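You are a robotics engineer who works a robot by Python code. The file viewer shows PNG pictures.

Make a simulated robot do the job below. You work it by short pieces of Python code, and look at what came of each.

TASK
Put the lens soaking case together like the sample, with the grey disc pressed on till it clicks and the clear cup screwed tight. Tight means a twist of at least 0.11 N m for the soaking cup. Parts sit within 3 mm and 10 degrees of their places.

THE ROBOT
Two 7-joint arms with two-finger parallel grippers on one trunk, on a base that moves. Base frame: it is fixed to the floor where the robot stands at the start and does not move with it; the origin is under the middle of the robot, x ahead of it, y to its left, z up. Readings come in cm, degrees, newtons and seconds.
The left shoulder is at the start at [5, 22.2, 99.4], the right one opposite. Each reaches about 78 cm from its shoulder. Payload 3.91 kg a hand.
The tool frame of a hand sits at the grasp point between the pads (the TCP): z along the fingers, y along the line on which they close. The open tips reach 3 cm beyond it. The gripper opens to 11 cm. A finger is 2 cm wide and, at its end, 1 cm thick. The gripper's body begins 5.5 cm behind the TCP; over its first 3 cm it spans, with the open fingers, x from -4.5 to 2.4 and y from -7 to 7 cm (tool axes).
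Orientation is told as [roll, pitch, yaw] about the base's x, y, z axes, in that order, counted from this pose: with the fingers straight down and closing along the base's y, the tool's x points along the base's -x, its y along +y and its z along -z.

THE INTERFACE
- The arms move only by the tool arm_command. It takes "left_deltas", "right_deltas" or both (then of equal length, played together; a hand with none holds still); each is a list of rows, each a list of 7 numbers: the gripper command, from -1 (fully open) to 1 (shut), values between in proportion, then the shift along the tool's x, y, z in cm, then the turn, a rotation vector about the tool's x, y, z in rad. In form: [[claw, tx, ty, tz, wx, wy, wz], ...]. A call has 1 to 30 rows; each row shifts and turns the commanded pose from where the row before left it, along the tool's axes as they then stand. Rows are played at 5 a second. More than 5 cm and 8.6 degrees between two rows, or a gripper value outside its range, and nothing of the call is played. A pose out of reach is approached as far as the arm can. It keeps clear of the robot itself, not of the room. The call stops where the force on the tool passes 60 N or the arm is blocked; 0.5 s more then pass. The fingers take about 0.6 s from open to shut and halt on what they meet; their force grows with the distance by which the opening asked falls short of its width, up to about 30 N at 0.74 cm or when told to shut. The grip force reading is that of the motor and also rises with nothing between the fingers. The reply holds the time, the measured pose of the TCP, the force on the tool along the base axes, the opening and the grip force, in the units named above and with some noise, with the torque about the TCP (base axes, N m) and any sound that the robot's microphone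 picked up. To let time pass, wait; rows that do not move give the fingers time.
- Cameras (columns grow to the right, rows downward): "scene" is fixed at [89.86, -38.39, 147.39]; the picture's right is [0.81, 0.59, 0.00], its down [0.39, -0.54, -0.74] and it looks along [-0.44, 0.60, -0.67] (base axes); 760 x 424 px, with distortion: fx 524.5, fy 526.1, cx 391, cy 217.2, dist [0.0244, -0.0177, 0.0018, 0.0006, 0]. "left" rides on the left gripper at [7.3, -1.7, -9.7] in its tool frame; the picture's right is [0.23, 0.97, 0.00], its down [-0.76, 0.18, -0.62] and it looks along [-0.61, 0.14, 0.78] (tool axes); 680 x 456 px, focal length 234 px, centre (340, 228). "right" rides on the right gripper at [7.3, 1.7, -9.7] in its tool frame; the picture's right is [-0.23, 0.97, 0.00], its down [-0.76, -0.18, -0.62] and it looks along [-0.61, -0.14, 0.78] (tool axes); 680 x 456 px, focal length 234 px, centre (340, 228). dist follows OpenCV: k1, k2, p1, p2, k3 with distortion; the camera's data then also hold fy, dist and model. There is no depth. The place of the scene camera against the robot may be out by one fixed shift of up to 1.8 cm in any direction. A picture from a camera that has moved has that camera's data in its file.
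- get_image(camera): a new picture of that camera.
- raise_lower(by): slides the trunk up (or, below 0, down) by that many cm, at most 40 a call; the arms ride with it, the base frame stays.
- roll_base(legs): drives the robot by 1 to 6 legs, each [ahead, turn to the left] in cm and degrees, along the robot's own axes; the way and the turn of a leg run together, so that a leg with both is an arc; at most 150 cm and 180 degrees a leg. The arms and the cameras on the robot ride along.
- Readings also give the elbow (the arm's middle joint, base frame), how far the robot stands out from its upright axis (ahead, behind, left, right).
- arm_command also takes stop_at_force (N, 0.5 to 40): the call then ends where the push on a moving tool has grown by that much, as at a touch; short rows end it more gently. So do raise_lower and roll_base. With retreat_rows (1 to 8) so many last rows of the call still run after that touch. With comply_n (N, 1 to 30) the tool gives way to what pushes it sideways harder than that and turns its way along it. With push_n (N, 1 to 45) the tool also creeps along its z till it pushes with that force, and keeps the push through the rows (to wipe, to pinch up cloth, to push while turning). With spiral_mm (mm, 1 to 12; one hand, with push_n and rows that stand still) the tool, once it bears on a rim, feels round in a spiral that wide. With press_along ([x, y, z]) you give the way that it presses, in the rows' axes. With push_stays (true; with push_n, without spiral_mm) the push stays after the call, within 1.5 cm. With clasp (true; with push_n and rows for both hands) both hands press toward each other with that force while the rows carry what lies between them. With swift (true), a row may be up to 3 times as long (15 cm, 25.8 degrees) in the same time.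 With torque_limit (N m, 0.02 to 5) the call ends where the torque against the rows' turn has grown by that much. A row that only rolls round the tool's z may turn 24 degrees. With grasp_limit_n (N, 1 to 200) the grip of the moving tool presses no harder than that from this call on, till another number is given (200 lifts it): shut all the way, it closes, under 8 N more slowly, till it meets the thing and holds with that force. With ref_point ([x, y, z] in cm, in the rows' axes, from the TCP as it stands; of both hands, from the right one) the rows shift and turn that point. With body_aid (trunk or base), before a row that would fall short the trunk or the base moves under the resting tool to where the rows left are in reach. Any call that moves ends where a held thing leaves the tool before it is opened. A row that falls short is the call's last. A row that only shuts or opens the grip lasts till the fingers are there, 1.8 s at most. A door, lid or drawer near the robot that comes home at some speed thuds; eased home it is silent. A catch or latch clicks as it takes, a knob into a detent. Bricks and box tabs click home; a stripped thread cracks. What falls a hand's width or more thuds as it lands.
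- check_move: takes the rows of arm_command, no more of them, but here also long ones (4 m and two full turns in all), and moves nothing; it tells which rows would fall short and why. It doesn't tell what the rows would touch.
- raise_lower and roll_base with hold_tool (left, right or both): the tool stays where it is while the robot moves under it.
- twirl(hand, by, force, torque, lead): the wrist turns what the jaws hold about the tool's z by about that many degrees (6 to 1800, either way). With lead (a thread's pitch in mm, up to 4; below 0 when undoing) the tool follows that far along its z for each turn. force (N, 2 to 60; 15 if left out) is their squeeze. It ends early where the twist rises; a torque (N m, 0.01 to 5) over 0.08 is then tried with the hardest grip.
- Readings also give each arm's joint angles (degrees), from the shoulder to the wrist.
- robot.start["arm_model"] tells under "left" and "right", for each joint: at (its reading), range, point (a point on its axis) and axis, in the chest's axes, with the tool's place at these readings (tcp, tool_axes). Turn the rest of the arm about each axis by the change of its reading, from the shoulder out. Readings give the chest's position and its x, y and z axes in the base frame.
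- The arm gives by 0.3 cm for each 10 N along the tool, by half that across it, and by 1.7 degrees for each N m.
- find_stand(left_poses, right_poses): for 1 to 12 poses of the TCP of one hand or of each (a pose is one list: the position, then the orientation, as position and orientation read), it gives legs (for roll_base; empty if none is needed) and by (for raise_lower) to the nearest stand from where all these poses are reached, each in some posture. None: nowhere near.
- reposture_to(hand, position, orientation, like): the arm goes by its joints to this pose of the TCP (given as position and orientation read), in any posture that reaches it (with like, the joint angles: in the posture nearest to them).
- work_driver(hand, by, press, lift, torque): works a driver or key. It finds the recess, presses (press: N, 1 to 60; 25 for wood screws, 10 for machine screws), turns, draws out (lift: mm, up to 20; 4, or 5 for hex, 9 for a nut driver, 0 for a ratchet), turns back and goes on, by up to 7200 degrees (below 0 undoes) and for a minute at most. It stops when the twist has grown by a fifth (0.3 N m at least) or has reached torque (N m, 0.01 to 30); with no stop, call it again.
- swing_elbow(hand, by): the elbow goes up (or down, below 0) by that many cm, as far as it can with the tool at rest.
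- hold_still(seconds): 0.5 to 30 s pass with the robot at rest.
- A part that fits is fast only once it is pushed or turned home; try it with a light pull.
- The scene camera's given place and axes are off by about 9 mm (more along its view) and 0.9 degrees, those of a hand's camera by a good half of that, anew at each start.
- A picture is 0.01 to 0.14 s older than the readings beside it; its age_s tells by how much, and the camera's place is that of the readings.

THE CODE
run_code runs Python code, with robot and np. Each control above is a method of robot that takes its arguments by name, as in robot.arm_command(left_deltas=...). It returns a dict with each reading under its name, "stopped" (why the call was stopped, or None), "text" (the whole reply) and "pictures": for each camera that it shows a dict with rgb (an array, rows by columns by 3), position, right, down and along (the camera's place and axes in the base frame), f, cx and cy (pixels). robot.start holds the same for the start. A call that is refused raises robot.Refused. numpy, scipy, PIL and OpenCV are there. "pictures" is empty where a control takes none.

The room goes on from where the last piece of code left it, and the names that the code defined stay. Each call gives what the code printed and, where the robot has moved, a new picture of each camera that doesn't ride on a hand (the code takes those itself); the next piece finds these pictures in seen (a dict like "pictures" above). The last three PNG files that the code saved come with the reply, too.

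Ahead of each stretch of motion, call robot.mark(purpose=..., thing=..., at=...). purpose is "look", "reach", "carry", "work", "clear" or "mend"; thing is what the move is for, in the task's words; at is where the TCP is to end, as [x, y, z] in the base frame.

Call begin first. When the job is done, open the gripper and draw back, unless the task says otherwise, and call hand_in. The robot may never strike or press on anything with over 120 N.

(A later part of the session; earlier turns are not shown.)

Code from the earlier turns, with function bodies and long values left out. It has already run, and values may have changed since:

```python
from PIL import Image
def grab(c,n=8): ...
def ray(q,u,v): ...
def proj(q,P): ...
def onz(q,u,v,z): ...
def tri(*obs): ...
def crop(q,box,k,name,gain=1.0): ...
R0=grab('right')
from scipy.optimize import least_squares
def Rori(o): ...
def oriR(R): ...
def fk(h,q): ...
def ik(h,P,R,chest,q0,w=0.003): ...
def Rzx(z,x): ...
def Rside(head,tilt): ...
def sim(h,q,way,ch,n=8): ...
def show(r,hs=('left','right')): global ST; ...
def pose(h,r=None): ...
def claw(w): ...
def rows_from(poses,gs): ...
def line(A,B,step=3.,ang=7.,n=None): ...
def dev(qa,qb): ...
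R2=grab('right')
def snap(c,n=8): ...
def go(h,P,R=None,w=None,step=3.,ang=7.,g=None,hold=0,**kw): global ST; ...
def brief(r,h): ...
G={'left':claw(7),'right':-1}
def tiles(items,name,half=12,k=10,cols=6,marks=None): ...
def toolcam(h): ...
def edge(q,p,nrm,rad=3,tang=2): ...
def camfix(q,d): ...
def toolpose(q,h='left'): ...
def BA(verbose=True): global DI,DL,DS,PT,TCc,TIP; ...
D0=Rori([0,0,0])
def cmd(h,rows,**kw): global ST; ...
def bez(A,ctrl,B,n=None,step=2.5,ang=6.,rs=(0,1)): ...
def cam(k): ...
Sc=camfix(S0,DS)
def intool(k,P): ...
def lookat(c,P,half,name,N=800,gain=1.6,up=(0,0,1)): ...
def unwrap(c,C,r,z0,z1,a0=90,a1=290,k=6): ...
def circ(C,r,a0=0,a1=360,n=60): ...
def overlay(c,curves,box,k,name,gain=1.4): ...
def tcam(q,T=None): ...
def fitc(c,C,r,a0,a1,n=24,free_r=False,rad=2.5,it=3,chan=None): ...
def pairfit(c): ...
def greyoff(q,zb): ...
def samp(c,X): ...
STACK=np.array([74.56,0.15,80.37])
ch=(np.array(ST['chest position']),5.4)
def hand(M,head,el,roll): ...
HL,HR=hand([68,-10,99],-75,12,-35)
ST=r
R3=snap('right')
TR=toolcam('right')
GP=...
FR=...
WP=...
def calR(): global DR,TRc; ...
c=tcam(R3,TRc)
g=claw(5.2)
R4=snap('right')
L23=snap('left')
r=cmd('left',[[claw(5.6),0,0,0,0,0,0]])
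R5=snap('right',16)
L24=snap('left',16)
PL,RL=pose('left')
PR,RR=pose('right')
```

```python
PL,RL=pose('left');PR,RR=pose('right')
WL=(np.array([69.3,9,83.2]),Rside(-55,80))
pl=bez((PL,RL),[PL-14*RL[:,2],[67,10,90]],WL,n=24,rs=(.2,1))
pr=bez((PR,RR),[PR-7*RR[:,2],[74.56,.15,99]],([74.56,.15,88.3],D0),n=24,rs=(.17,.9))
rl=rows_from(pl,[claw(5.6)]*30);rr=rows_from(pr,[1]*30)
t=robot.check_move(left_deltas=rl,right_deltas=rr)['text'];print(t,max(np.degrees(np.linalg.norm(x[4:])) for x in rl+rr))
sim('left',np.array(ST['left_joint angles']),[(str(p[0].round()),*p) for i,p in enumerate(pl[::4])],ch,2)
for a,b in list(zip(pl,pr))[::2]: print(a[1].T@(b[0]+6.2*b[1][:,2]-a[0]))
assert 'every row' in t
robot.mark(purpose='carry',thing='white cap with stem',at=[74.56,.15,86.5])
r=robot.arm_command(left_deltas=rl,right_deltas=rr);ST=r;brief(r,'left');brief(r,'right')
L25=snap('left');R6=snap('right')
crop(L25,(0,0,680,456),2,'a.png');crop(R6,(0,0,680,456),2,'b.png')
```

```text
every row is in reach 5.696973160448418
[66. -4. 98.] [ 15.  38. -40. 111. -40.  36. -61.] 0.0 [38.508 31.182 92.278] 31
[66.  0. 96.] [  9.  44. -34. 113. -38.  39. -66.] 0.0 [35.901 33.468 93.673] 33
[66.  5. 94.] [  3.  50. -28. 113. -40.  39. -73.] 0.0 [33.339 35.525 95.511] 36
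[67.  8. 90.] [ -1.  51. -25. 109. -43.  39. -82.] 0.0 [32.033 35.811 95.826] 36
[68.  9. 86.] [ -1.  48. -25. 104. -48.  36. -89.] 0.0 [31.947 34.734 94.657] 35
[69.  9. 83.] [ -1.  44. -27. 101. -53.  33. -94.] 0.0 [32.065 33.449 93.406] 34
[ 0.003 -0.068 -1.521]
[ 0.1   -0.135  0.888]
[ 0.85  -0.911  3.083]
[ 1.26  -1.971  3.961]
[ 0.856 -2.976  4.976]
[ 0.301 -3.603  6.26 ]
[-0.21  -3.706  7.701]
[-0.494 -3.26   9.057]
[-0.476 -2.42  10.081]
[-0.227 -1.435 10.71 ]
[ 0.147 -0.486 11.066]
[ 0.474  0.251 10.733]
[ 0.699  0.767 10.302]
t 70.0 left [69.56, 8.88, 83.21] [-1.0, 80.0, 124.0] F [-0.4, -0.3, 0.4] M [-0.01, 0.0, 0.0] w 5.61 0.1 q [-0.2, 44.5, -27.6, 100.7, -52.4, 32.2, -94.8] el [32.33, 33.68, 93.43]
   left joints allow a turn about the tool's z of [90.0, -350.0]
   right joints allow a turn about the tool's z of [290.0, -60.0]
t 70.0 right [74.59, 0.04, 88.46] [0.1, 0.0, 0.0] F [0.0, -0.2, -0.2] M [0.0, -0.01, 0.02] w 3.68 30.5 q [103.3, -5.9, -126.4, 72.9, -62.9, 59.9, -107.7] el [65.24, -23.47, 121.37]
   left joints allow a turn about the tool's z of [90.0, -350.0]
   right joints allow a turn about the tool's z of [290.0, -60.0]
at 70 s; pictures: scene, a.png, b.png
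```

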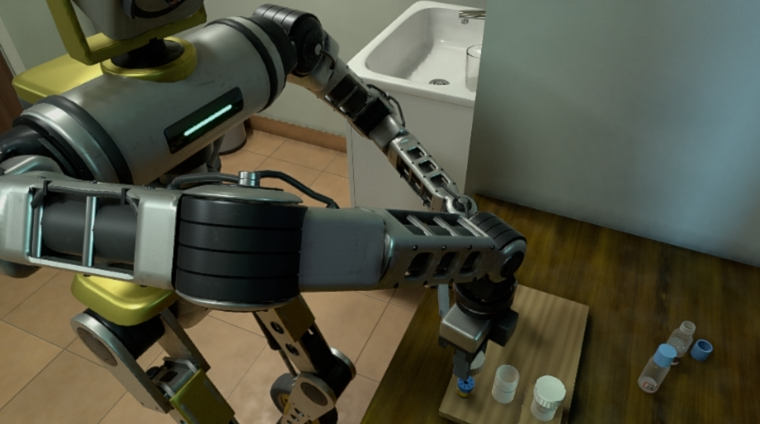

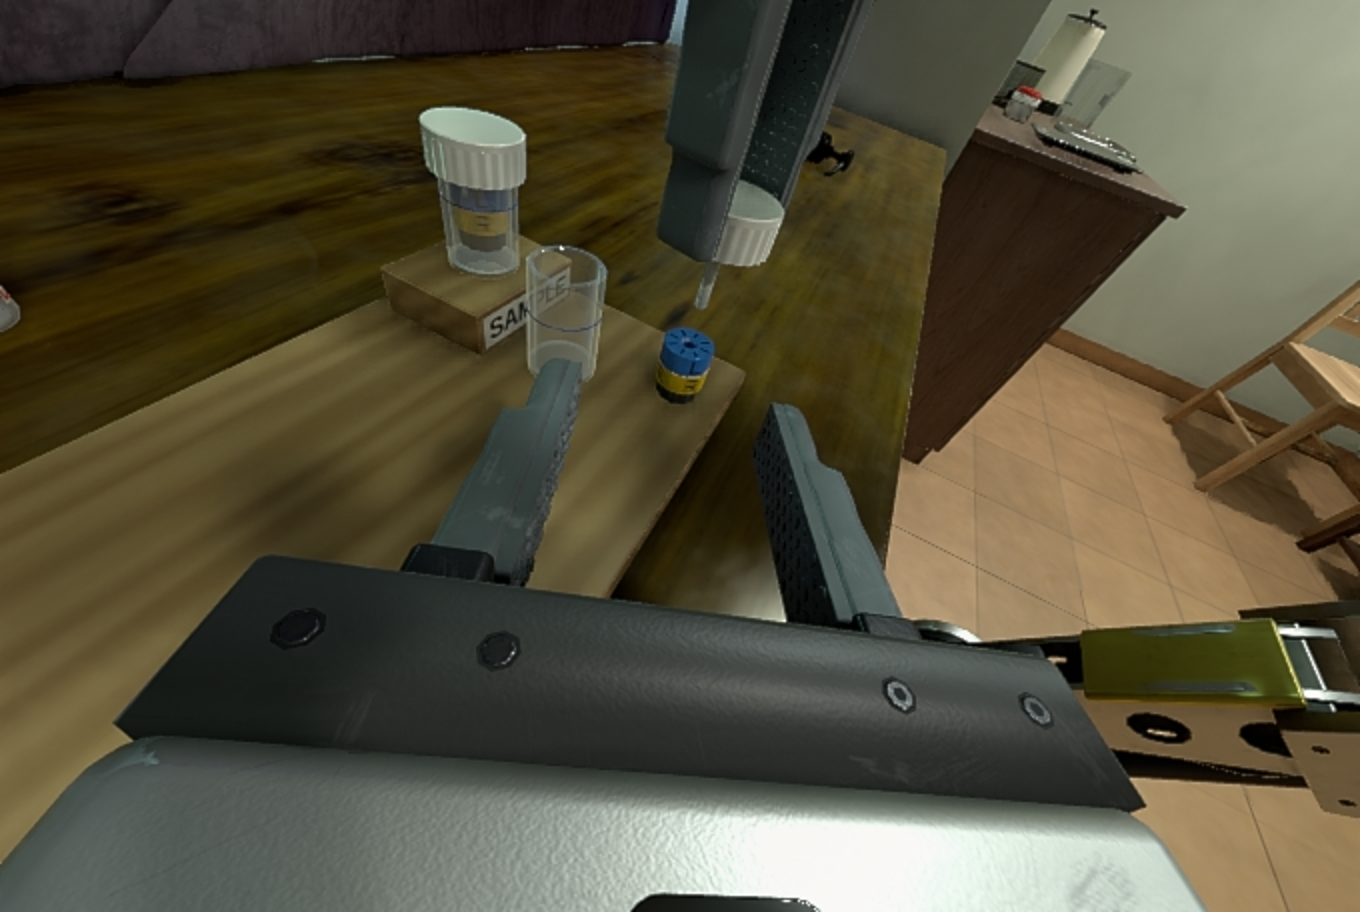

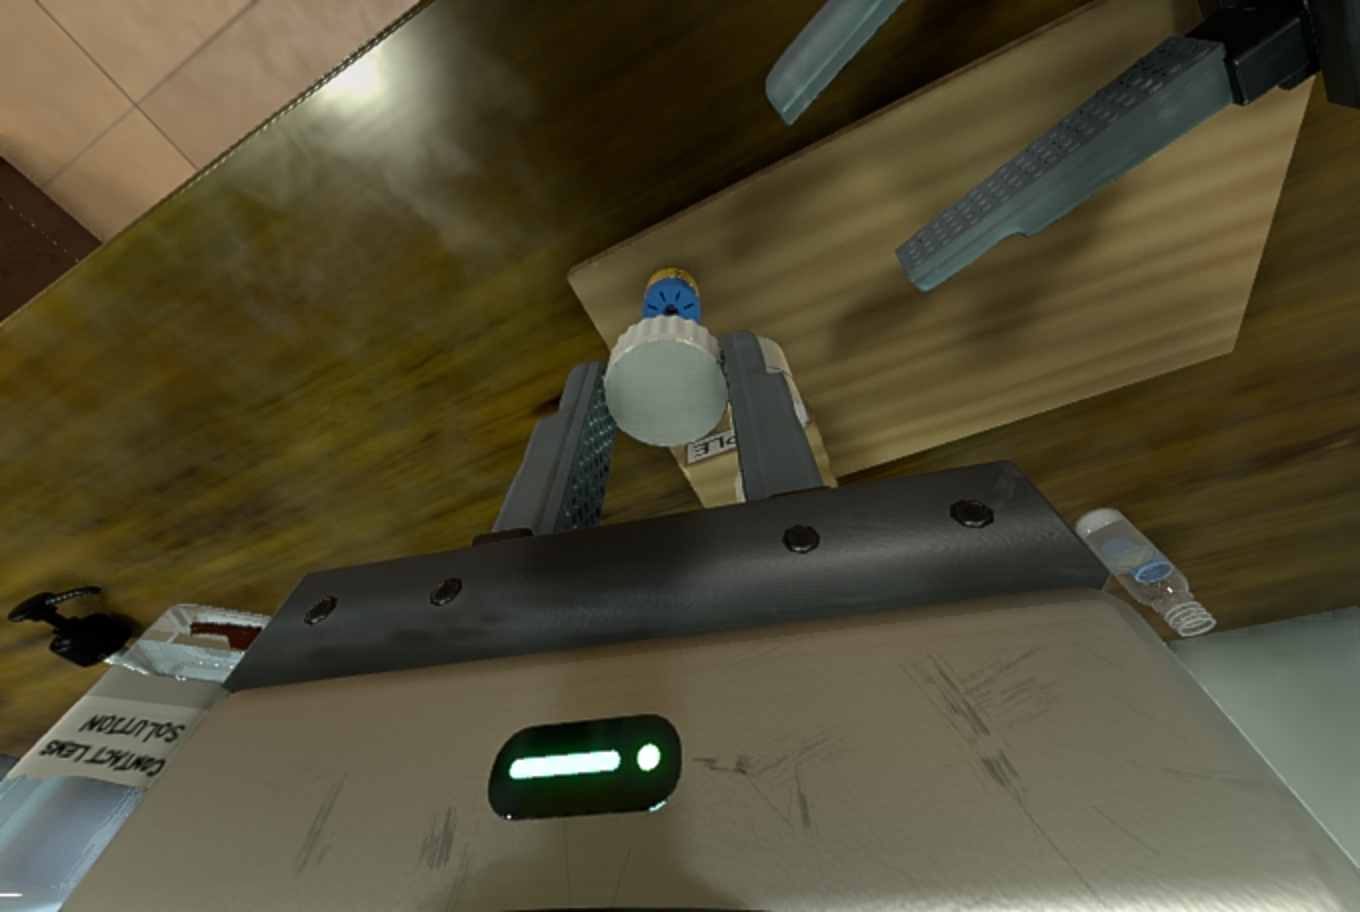

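```python
def side(q,name=None,P=None,half=3.,N=900,gain=2.):
    c=camfix(q,DL);a=lookat(c,STK if P is None else P,half,None,N=N,gain=gain).copy()
    a[::6,N//2]=(255,0,0);a[N//2,::6]=(255,0,0)
    if name: Image.fromarray(a).save(name)
    return a
cl=camfix(L25,DL)
ft=fitc(cl,onz(cl,343.7,171.7,80.37),1.15,-150,25,chan=[1,0,-1]);print(ft,onz(cl,343.7,171.7,80.37));STK=ft[0]
d=STK-cl['position'];print('view dir',d/np.linalg.norm(d))
side(L25,'a.png')
c=tcam(R6,TRc)
for zt in (8.0,8.1): print(fitc(c,[0,0,zt+1],1.15,-60,90,chan=[1,0,-1]),onz(TRc,335.2,155.5,zt))
print('cap',fitc(c,[0,0,1.6],1.87,110,280,free_r=True))
overlay(c,[circ([0,0,8.05],1.15),circ([0,0,9.05],1.15,-60,90,20),circ([0,0,8.05],.05,n=4),circ([.05,.03,1.6],1.87)],(295,125,375,230),10,'b.png',1.3)
```

```text
(array([74.647,  0.071, 80.37 ]), 1.15, 0.05) [74.632  0.204 80.37 ]
view dir [ 0.373 -0.744 -0.554]
(array([0.032, 0.068, 9.   ]), 1.15, 0.18) [0.116 0.086 8.   ]
(array([0.003, 0.056, 9.1  ]), 1.15, 0.16) [0.078 0.076 8.1  ]
cap (array([ 0.012, -0.009,  1.6  ]), 1.818, 0.1)
at 70 s; pictures: a.png, b.png
```

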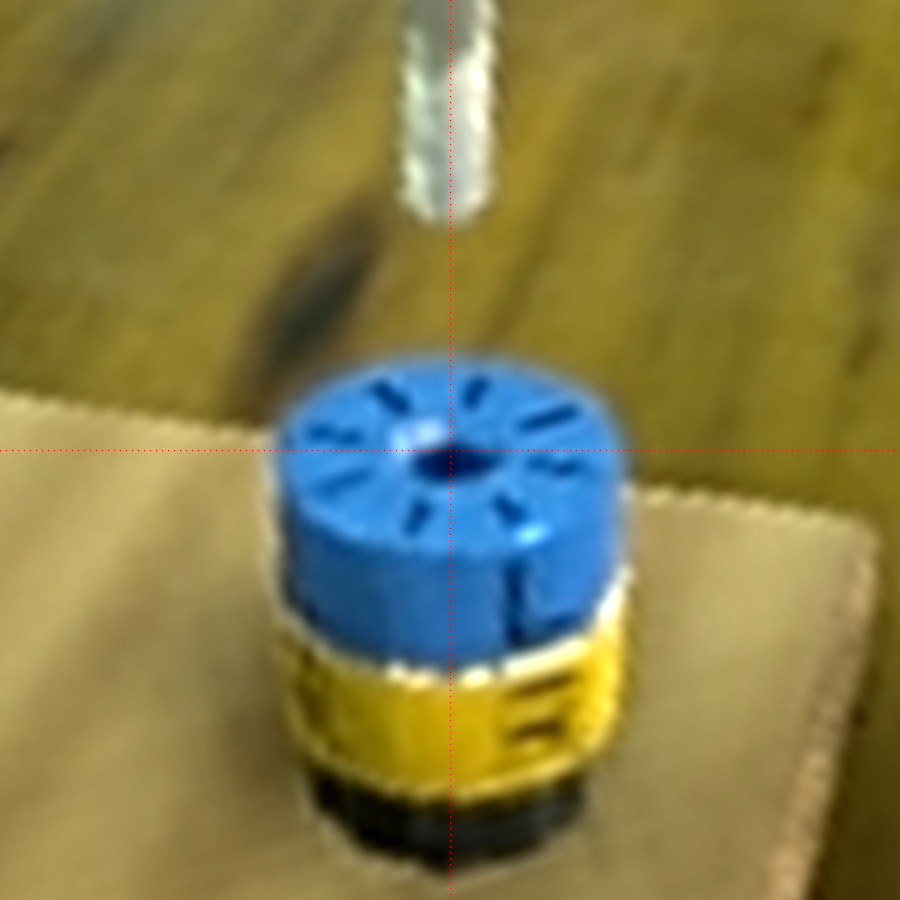

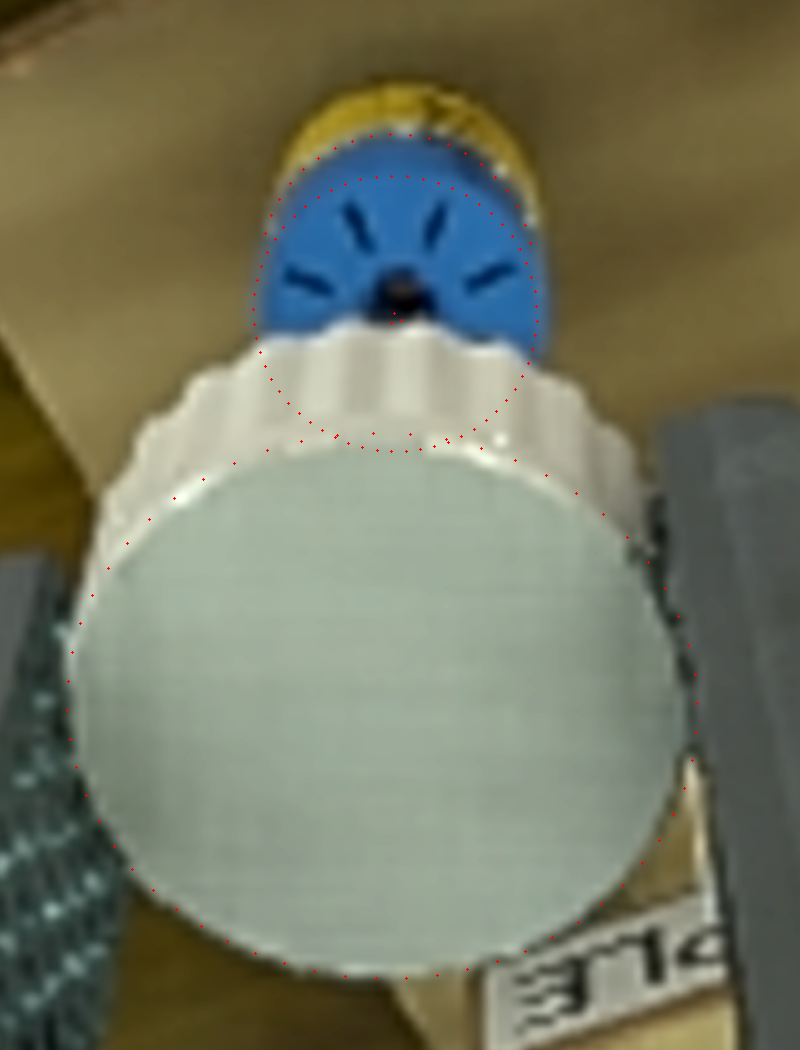

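```python
r=cmd('right',[[1,.03,.04,.6,0,0,0],[1,0,0,.6,0,0,0],[1,0,0,.4,0,0,0]])
L26=snap('left');R7=snap('right')
side(L26,'a.png');c=tcam(R7,TRc)
zt=r['right_position'][2]-80.37;print(zt,fitc(c,[0,0,zt+1],1.15,-45,75,chan=[1,0,-1]))
overlay(c,[circ([0,0,zt],1.15),circ([0,0,zt+1],1.15,-60,90,20)],(295,125,375,190),12,'b.png',1.3)
```

```text
t 71.0 right [74.49, 0.09, 86.78] [0.1, 0.0, 0.0] F [-0.3, -0.8, 0.3] M [0.02, 0.03, -0.03] w 3.68 30.1 q [101.3, -6.5, -127.3, 71.9, -63.9, 58.6, -107.5] el [65.19, -23.24, 120.09]
   right joints allow a turn about the tool's z of [290.0, -60.0]
6.409999999999997 (array([-0.037,  0.023,  7.41 ]), 1.15, 0.11)
at 71 s; pictures: scene, a.png, b.png
```

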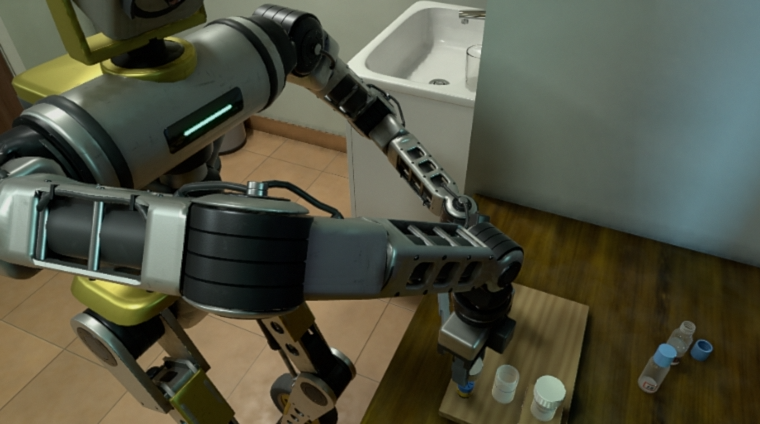

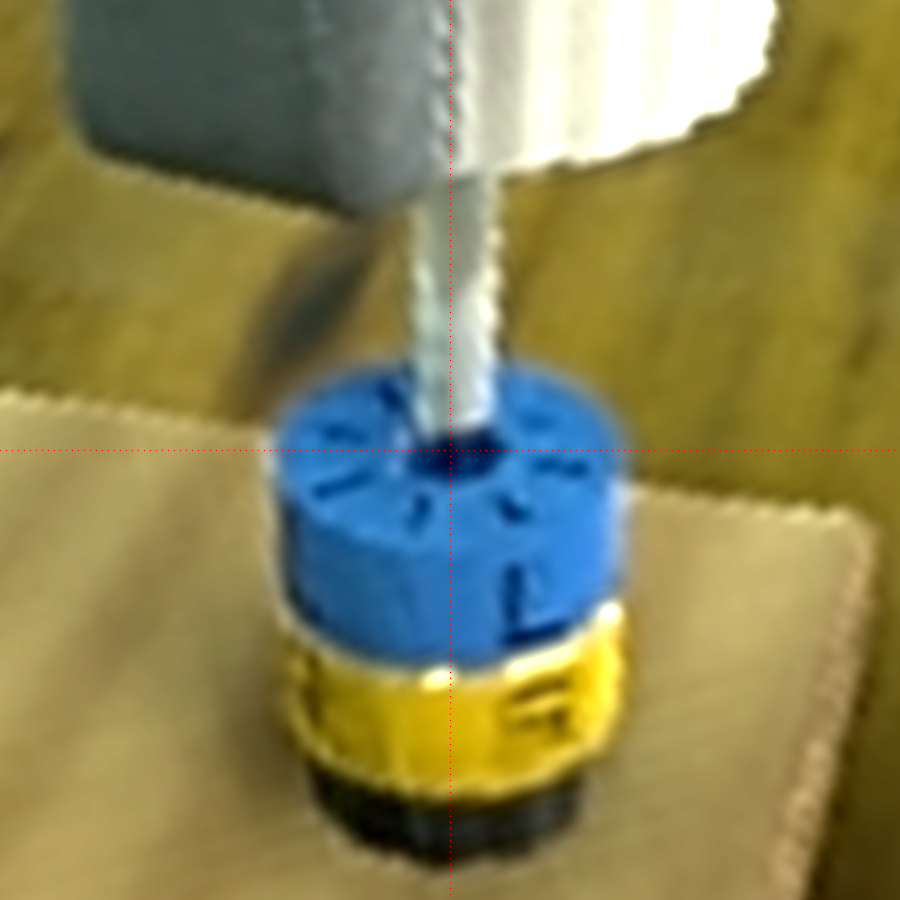

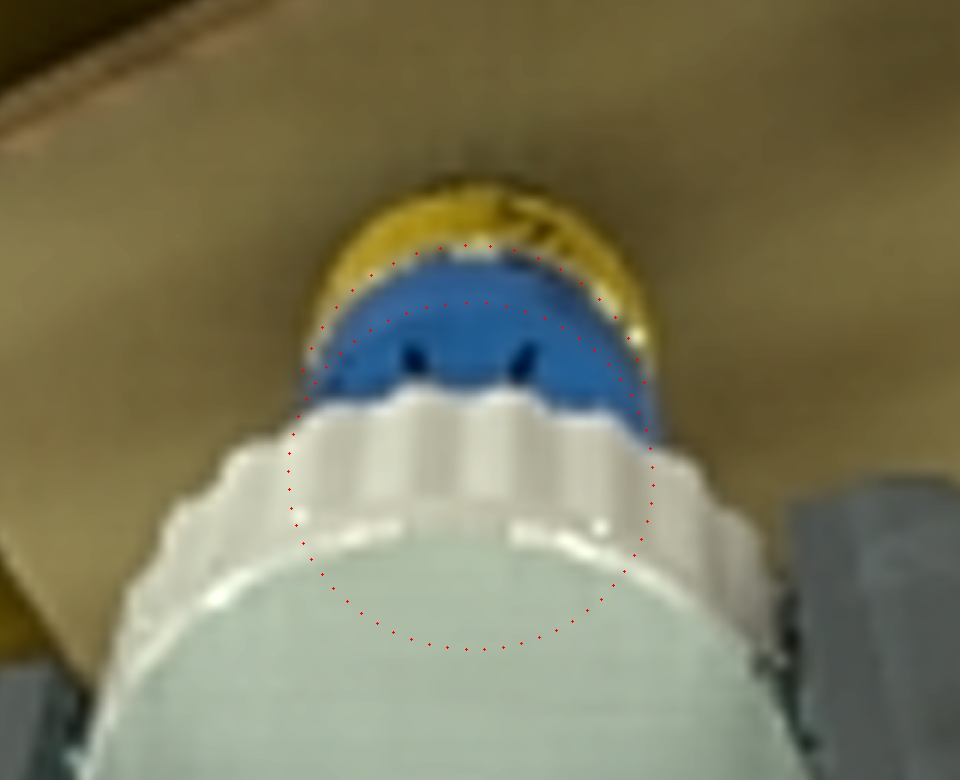

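```python
robot.mark(purpose='work',thing='cap stem through the baskets into the grey disc',at=[74.55,.1,83.75])
r=cmd('right',[[1,-.03,.01,.12,0,0,0]]+[[1,0,0,.14,0,0,0]]*20,stop_at_force=3)
L27=snap('left');R8=snap('right')
side(L27,'a.png');crop(R8,(295,125,375,230),8,'b.png',1.3)
```

```text
t 75.5 right [74.58, 0.11, 83.88] [0.1, 0.1, 0.0] F [0.5, 0.5, 0.5] M [0.03, 0.0, -0.01] w 3.68 29.7 q [95.7, -6.3, -125.9, 69.2, -69.1, 58.8, -106.9] el [65.49, -23.37, 117.34]
   right joints allow a turn about the tool's z of [290.0, -60.0]
   heard snap
at 75 s; pictures: scene, a.png, b.png
```

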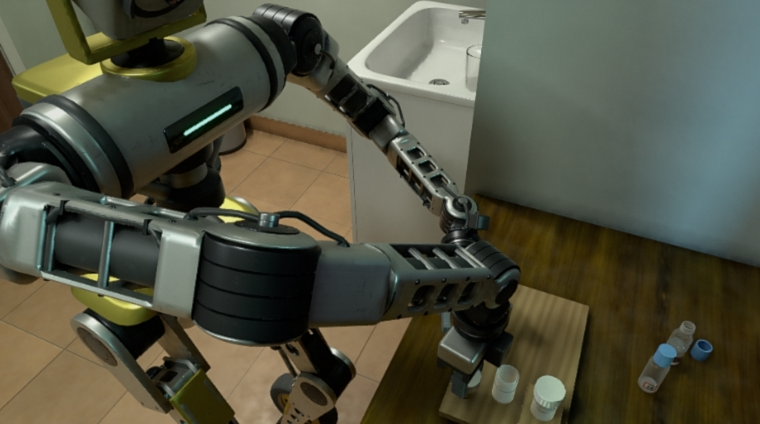

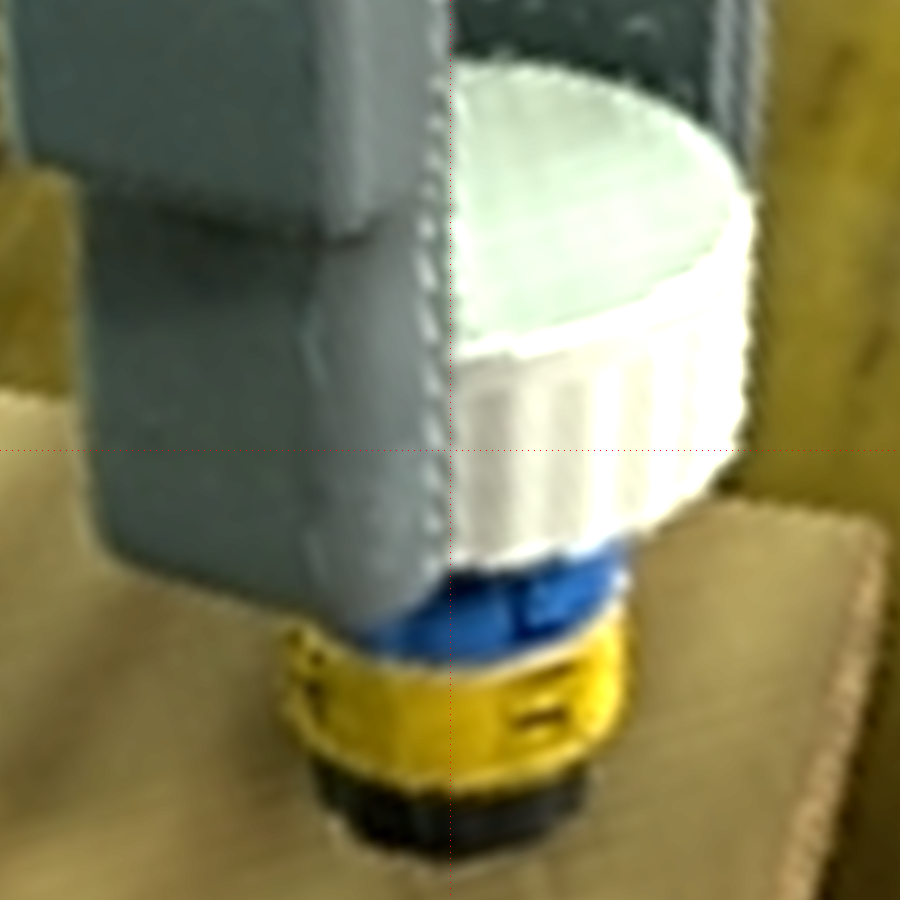

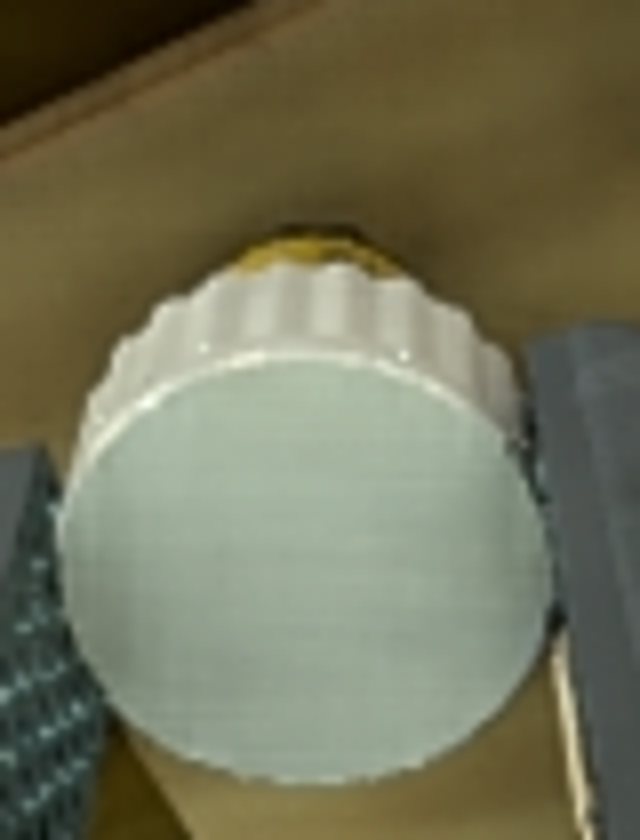

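```python
r=cmd('right',[[1,0,0,.07,0,0,0]]*10,stop_at_force=10)
r=cmd('right',[[1,0,0,-.3,0,0,0]]*3)
L28=snap('left');side(L28,'a.png')
```

```text
t 77.8 right [74.43, 0.15, 83.87] [0.1, 0.0, 0.0] F [0.4, 0.1, 0.6] M [-0.03, 0.06, -0.03] w 3.68 30.0 q [95.7, -6.2, -125.9, 69.4, -69.3, 58.7, -106.7] el [65.49, -23.37, 117.34]
   right joints allow a turn about the tool's z of [290.0, -60.0]
   stopped in row 9 (right hand) the force on the tool changed by as much as was asked; the commanded pose now lies on the row's line, as far along as the tool got
  STOP stopped in row 9 (right hand): the force on the tool changed by as much as was asked; the commanded pose now lies on the row's line, as far along as the tool got
t 78.6 right [74.59, 0.15, 84.62] [0.1, 0.0, -0.1] F [-0.2, 0.9, 0.3] M [0.03, 0.04, 0.01] w 3.68 29.5 q [96.7, -5.8, -125.4, 70.2, -69.1, 59.3, -106.5] el [65.51, -23.62, 117.57]
   right joints allow a turn about the tool's z of [290.0, -60.0]
at 79 s; pictures: scene, a.png
```

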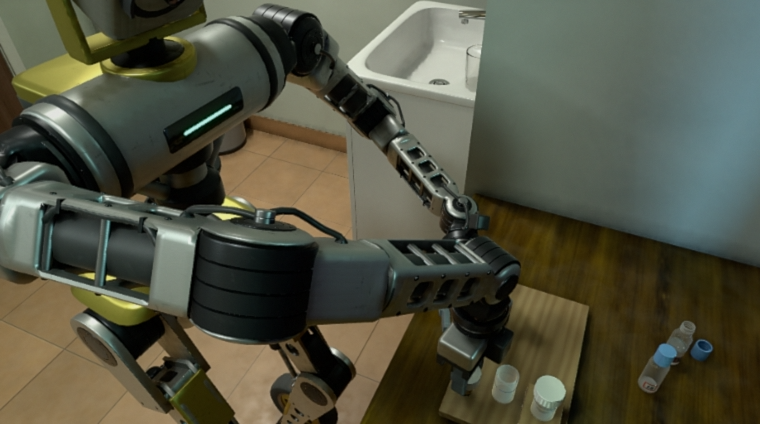

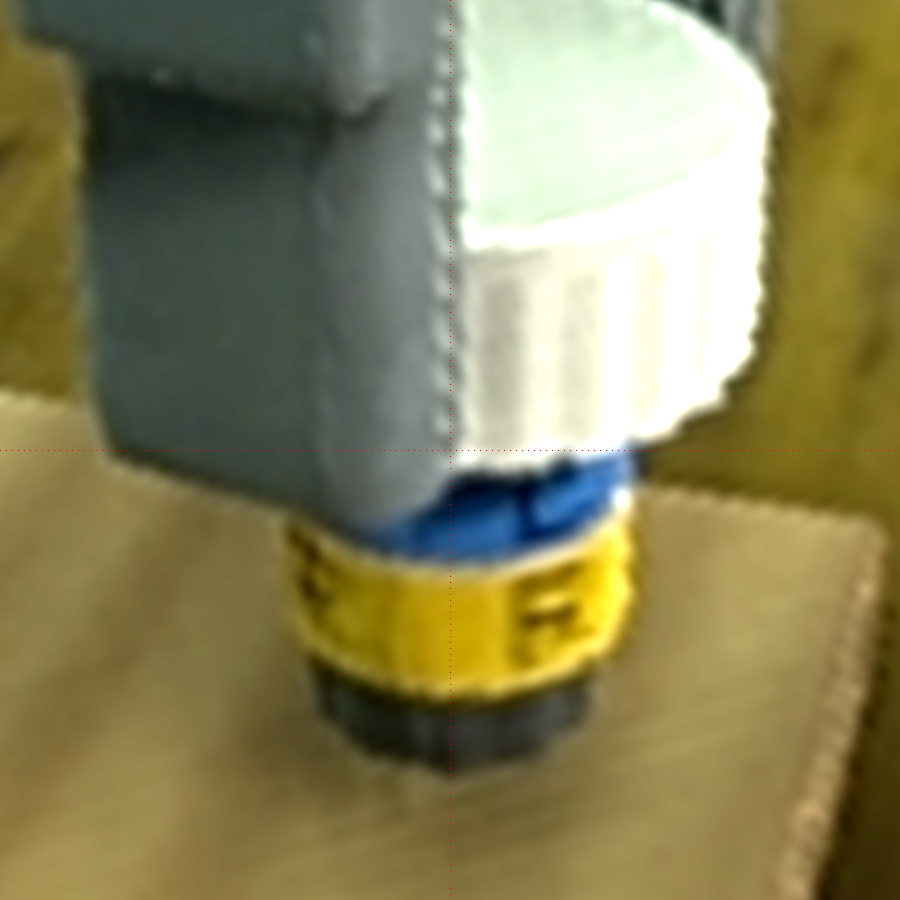

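```python
ZB=77.52
for k,(a0,a1) in {'L7':(30,200),'L8':(30,190),'L5':(120,290),'L10':(40,210)}.items():
    print(k,fitc(cam(k),[79.25,3.25,ZB],1.5,a0,a1,free_r=True,rad=4))
c7,c8=cam('L7'),cam('L8');cl=camfix(L28,DL)
print('plinth near-left top',tri((c7,173,128.7),(c8,184,146.5),(cl,240,158)),'near-right top',tri((c7,60.5,134.5),(c8,42,144)),'foot',onz(cl,241,176,ZB))
print('cup top',tri((Sc,507.3,373.8),(cam('L4'),353.5,246),(cl,283,133)))
o,d=ray(cam('L5'),253,157);t=(PT['nr'][0]-o[0])/d[0];print('desk',o+t*d)
overlay(cl,[circ([79.25,3.25,ZB],1.52),circ([79.25,3.25,82.7],1.52)],(250,110,330,200),10,'a.png',1.6)
overlay(cl,[circ([85.05,2.77,z],r_) for z,r_ in ((79.9,1.52),(85.4,1.9),(83.9,1.9))],(195,40,285,150),9,'b.png',1.4)
```

```text
L7 (array([79.203,  3.204, 77.52 ]), 1.566, 0.2)
L8 (array([79.222,  3.167, 77.52 ]), 1.569, 0.13)
L5 (array([79.232,  3.197, 77.52 ]), 1.579, 0.11)
L10 (array([79.49 ,  2.926, 77.52 ]), 1.668, 0.18)
plinth near-left top (array([81.13 ,  6.362, 80.042]), [0.69, 0.47, 0.35]) near-right top (array([83.232, -1.167, 79.74 ]), [0.01, 0.01]) foot [81.899  5.507 77.52 ]
cup top (array([79.226,  3.25 , 82.516]), [0.04, 0.04, 0.05])
desk [73.038 -4.269 76.122]
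at 79 s; pictures: a.png, b.png
```

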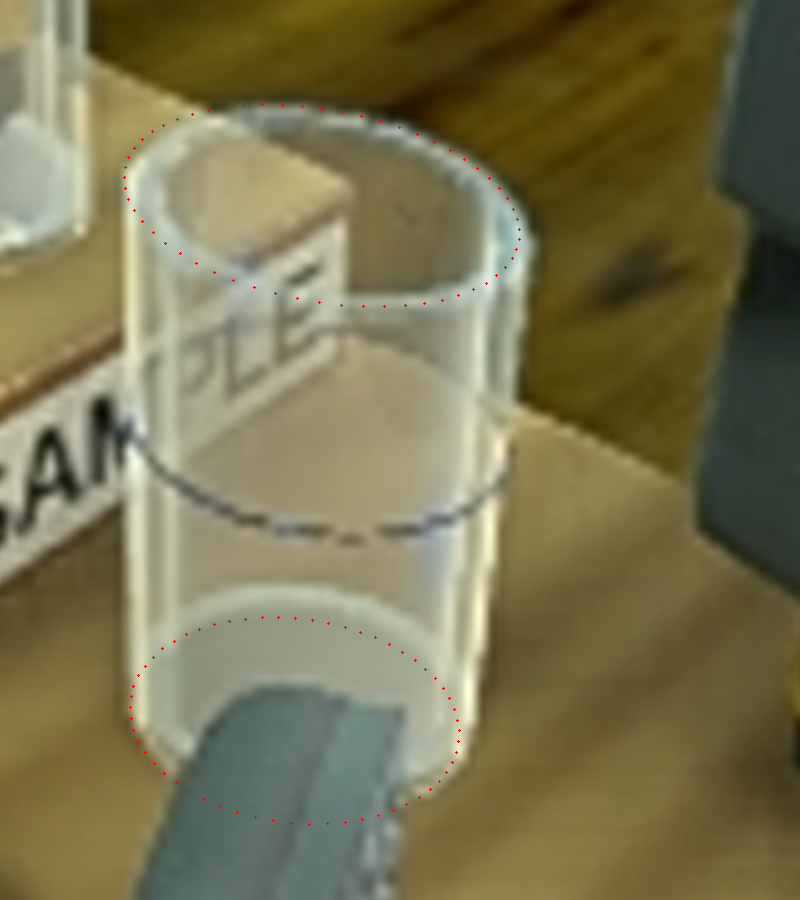

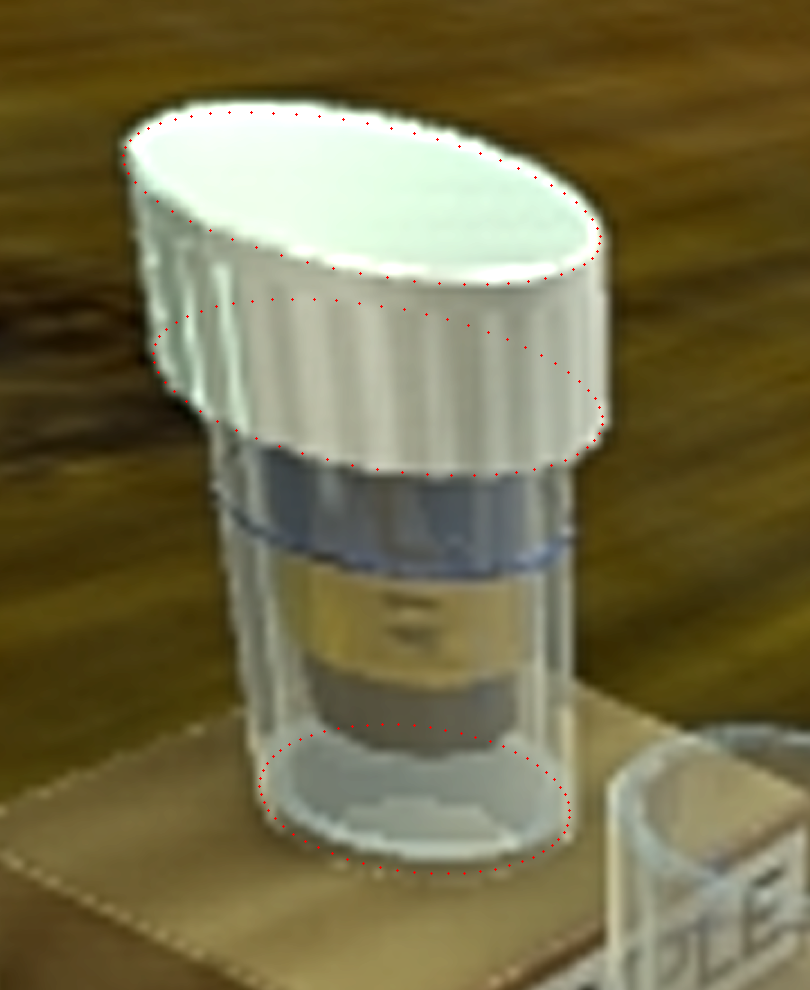

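```python
RC=Rside(8,75);CUP=np.array([79.22,3.2,ZB]);GC=CUP+[0,0,1.92]-2.2*RC[:,2]
PREC=GC-2.6*RC[:,2]
PL,RL=pose('left');PR,RR=pose('right')
pl=bez((PL,RL),[[68.5,5,83],PREC-5.5*RC[:,2]],(PREC,RC),n=16,rs=(0,.8))
pr=bez((PR,RR),[[74.6,.15,90]],([76,2,93.5],Rori([0,0,50])),n=9)
pr+= [pr[-1]]*7
rl=rows_from(pl,[claw(5.2)]*30);rr=rows_from(pr,[1]*30)
t=robot.check_move(left_deltas=rl+[[claw(5.2),0,0,2.6,0,0,0]],right_deltas=rr+[[1,0,0,0,0,0,0]])['text'];print(t,max(np.degrees(np.linalg.norm(x[4:])) for x in rl+rr))
for a,b in list(zip(pl,pr))[::2]: print(a[0]+a[1]@[0,3,3],b[0]+6.2*b[1][:,2],a[0]+a[1]@[-4.5,0,-5.5])
assert 'every row' in t
robot.mark(purpose='reach',thing='clear cup',at=[float(x) for x in GC])
r=robot.arm_command(left_deltas=rl,right_deltas=rr);ST=r;brief(r,'left');brief(r,'right');G['left']=claw(5.2)
L29=snap('left');R9=snap('right');print(PREC,oriR(RC))
crop(L29,(0,0,680,456),2,'a.png');crop(R9,(0,0,680,456),2,'b.png')
```

```text
every row is in reach 6.941165197870447
[68.674  4.91  82.596] [74.59   0.161 78.42 ] [65.872 14.132 79.664]
[68.972  3.951 82.543] [74.626  0.203 80.041] [65.102 12.799 79.673]
[69.512  2.674 82.409] [74.817  0.45  82.408] [64.218 10.785 79.638]
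[70.407  1.299 82.136] [75.241  1.003 84.849] [63.595  8.238 79.5  ]
[71.836  0.143 81.673] [75.784  1.715 86.725] [63.676  5.509 79.197]
[73.792 -0.336 81.079] [76.   2.  87.3] [64.647  3.207 78.772]
[75.777 -0.1   80.527] [76.   2.  87.3] [66.083  1.607 78.377]
[77.035 -0.103 80.151] [76.   2.  87.3] [67.334  1.563 78.004]
[77.916 -0.013 79.906] [76.   2.  87.3] [68.214  1.653 77.759]
t 82.1 left [74.72, 2.49, 80.75] [0.6, 75.0, -171.7] F [-0.3, 0.6, 0.6] M [0.01, -0.04, 0.0] w 5.2 0.0 q [7.6, 17.4, -53.2, 100.7, -54.9, -57.7, -101.1] el [37.12, 21.29, 87.08]
   left joints allow a turn about the tool's z of [140.0, -70.0]
   right joints allow a turn about the tool's z of [350.0, -10.0]
t 82.1 right [76.01, 1.96, 93.47] [0.1, 0.4, 49.9] F [0.4, -0.5, -0.1] M [-0.02, 0.0, -0.02] w 3.68 29.9 q [101.1, -5.0, -113.5, 66.4, -69.1, 73.0, -158.5] el [65.33, -23.54, 120.54]
   left joints allow a turn about the tool's z of [140.0, -70.0]
   right joints allow a turn about the tool's z of [350.0, -10.0]
[74.629  2.555 80.682] [   0.   75. -172.]
at 82 s; pictures: scene, a.png, b.png
```

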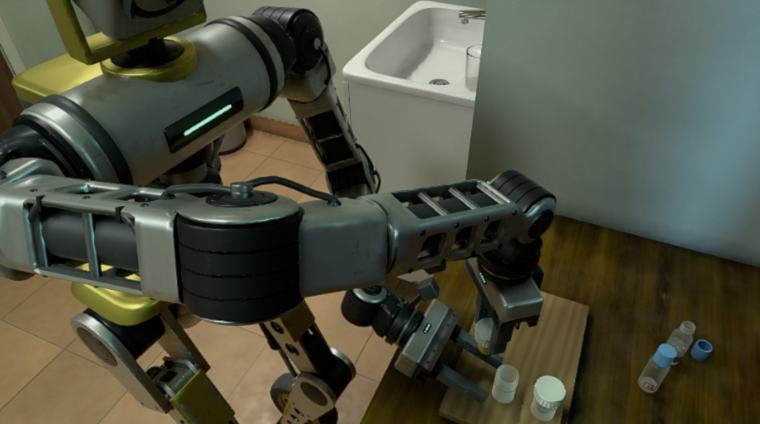

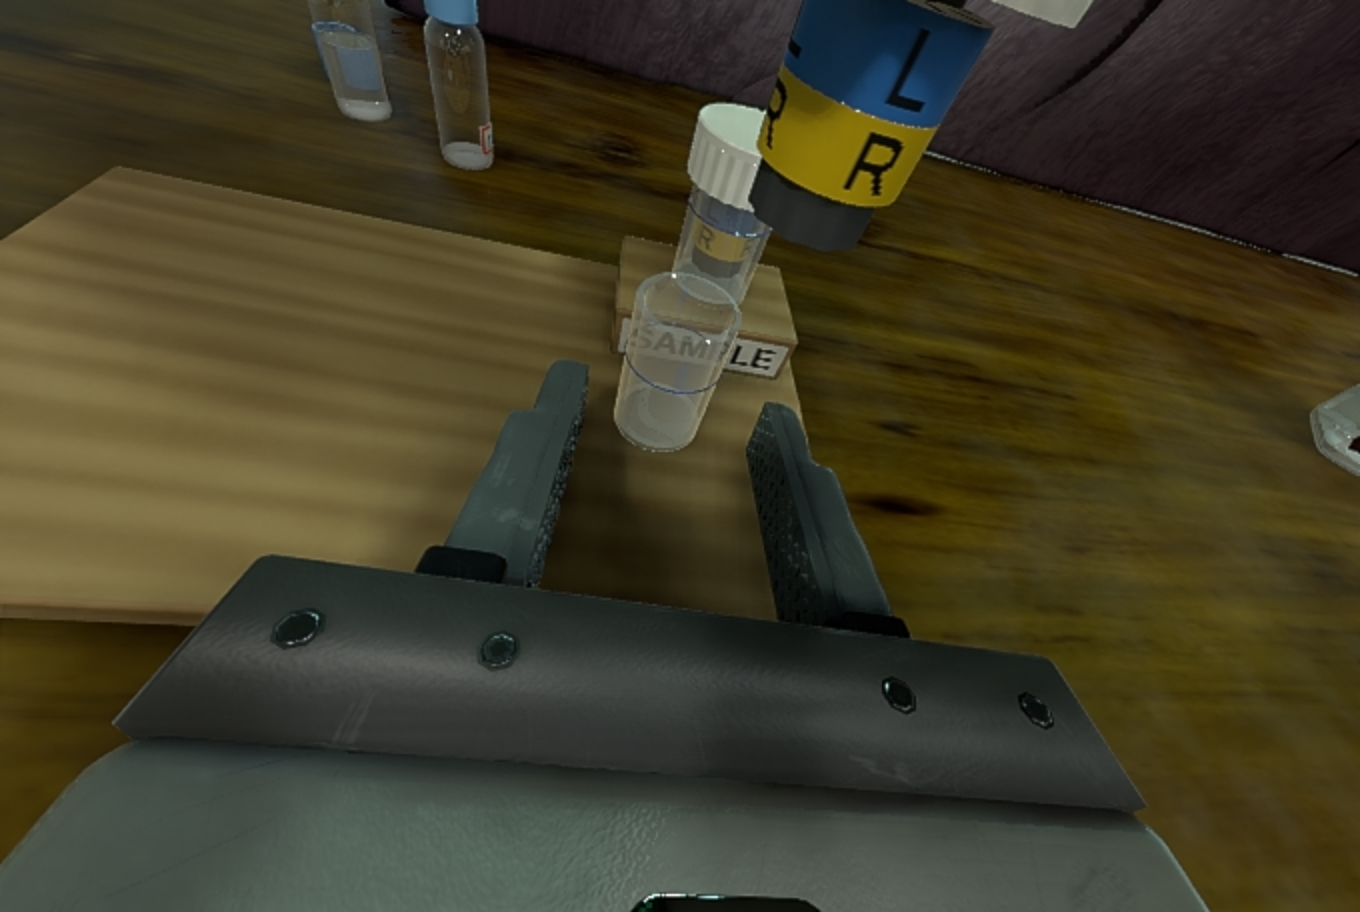

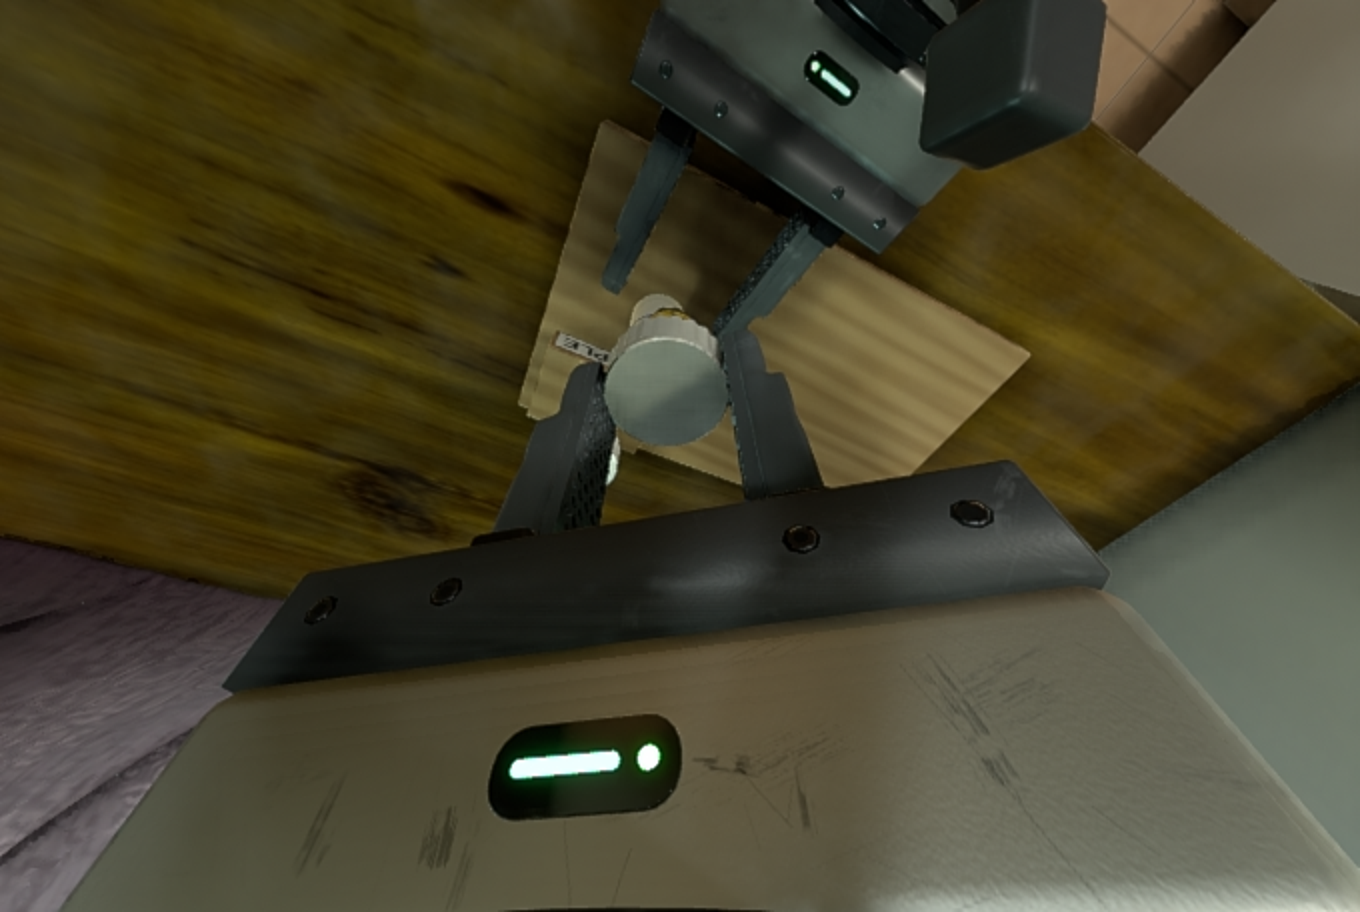

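```python
cl=camfix(L29,DL);print(fitc(cl,CUP,1.56,110,260,rad=4),fitc(cl,CUP+[0,0,5.13],1.56,-90,80,rad=4),toolpose(L29)[0])
r=go('left',GC,RC,step=.45,stop_at_force=4)
L30=snap('left');cl=camfix(L30,DL)
cb=fitc(cl,CUP,1.56,110,260,rad=4);ct=fitc(cl,CUP+[0,0,5.13],1.56,-90,80,rad=4);P,R=toolpose(L30);print(cb,ct,R.T@(cb[0]+[0,0,1.92]-P))
crop(L30,(230,80,450,300),5,'a.png',1.4)
```

```text
(array([79.314,  3.233, 77.52 ]), 1.56, 0.17) (array([79.215,  3.209, 82.65 ]), 1.56, 0.18) [74.753  2.411 80.805]
t 83.9 left [77.15, 2.91, 79.95] [0.5, 75.2, -171.2] F [-1.0, -0.2, -0.7] M [-0.03, -0.06, 0.0] w 5.2 0.1 q [10.6, 15.8, -52.2, 95.2, -54.1, -55.4, -99.6] el [38.5, 20.51, 86.88]
   left joints allow a turn about the tool's z of [140.0, -80.0]
(array([79.182,  3.288, 77.52 ]), 1.56, 0.09) (array([78.994,  3.256, 82.65 ]), 1.56, 0.27) [ 0.124 -0.141  2.184]
at 84 s; pictures: scene, a.png
```

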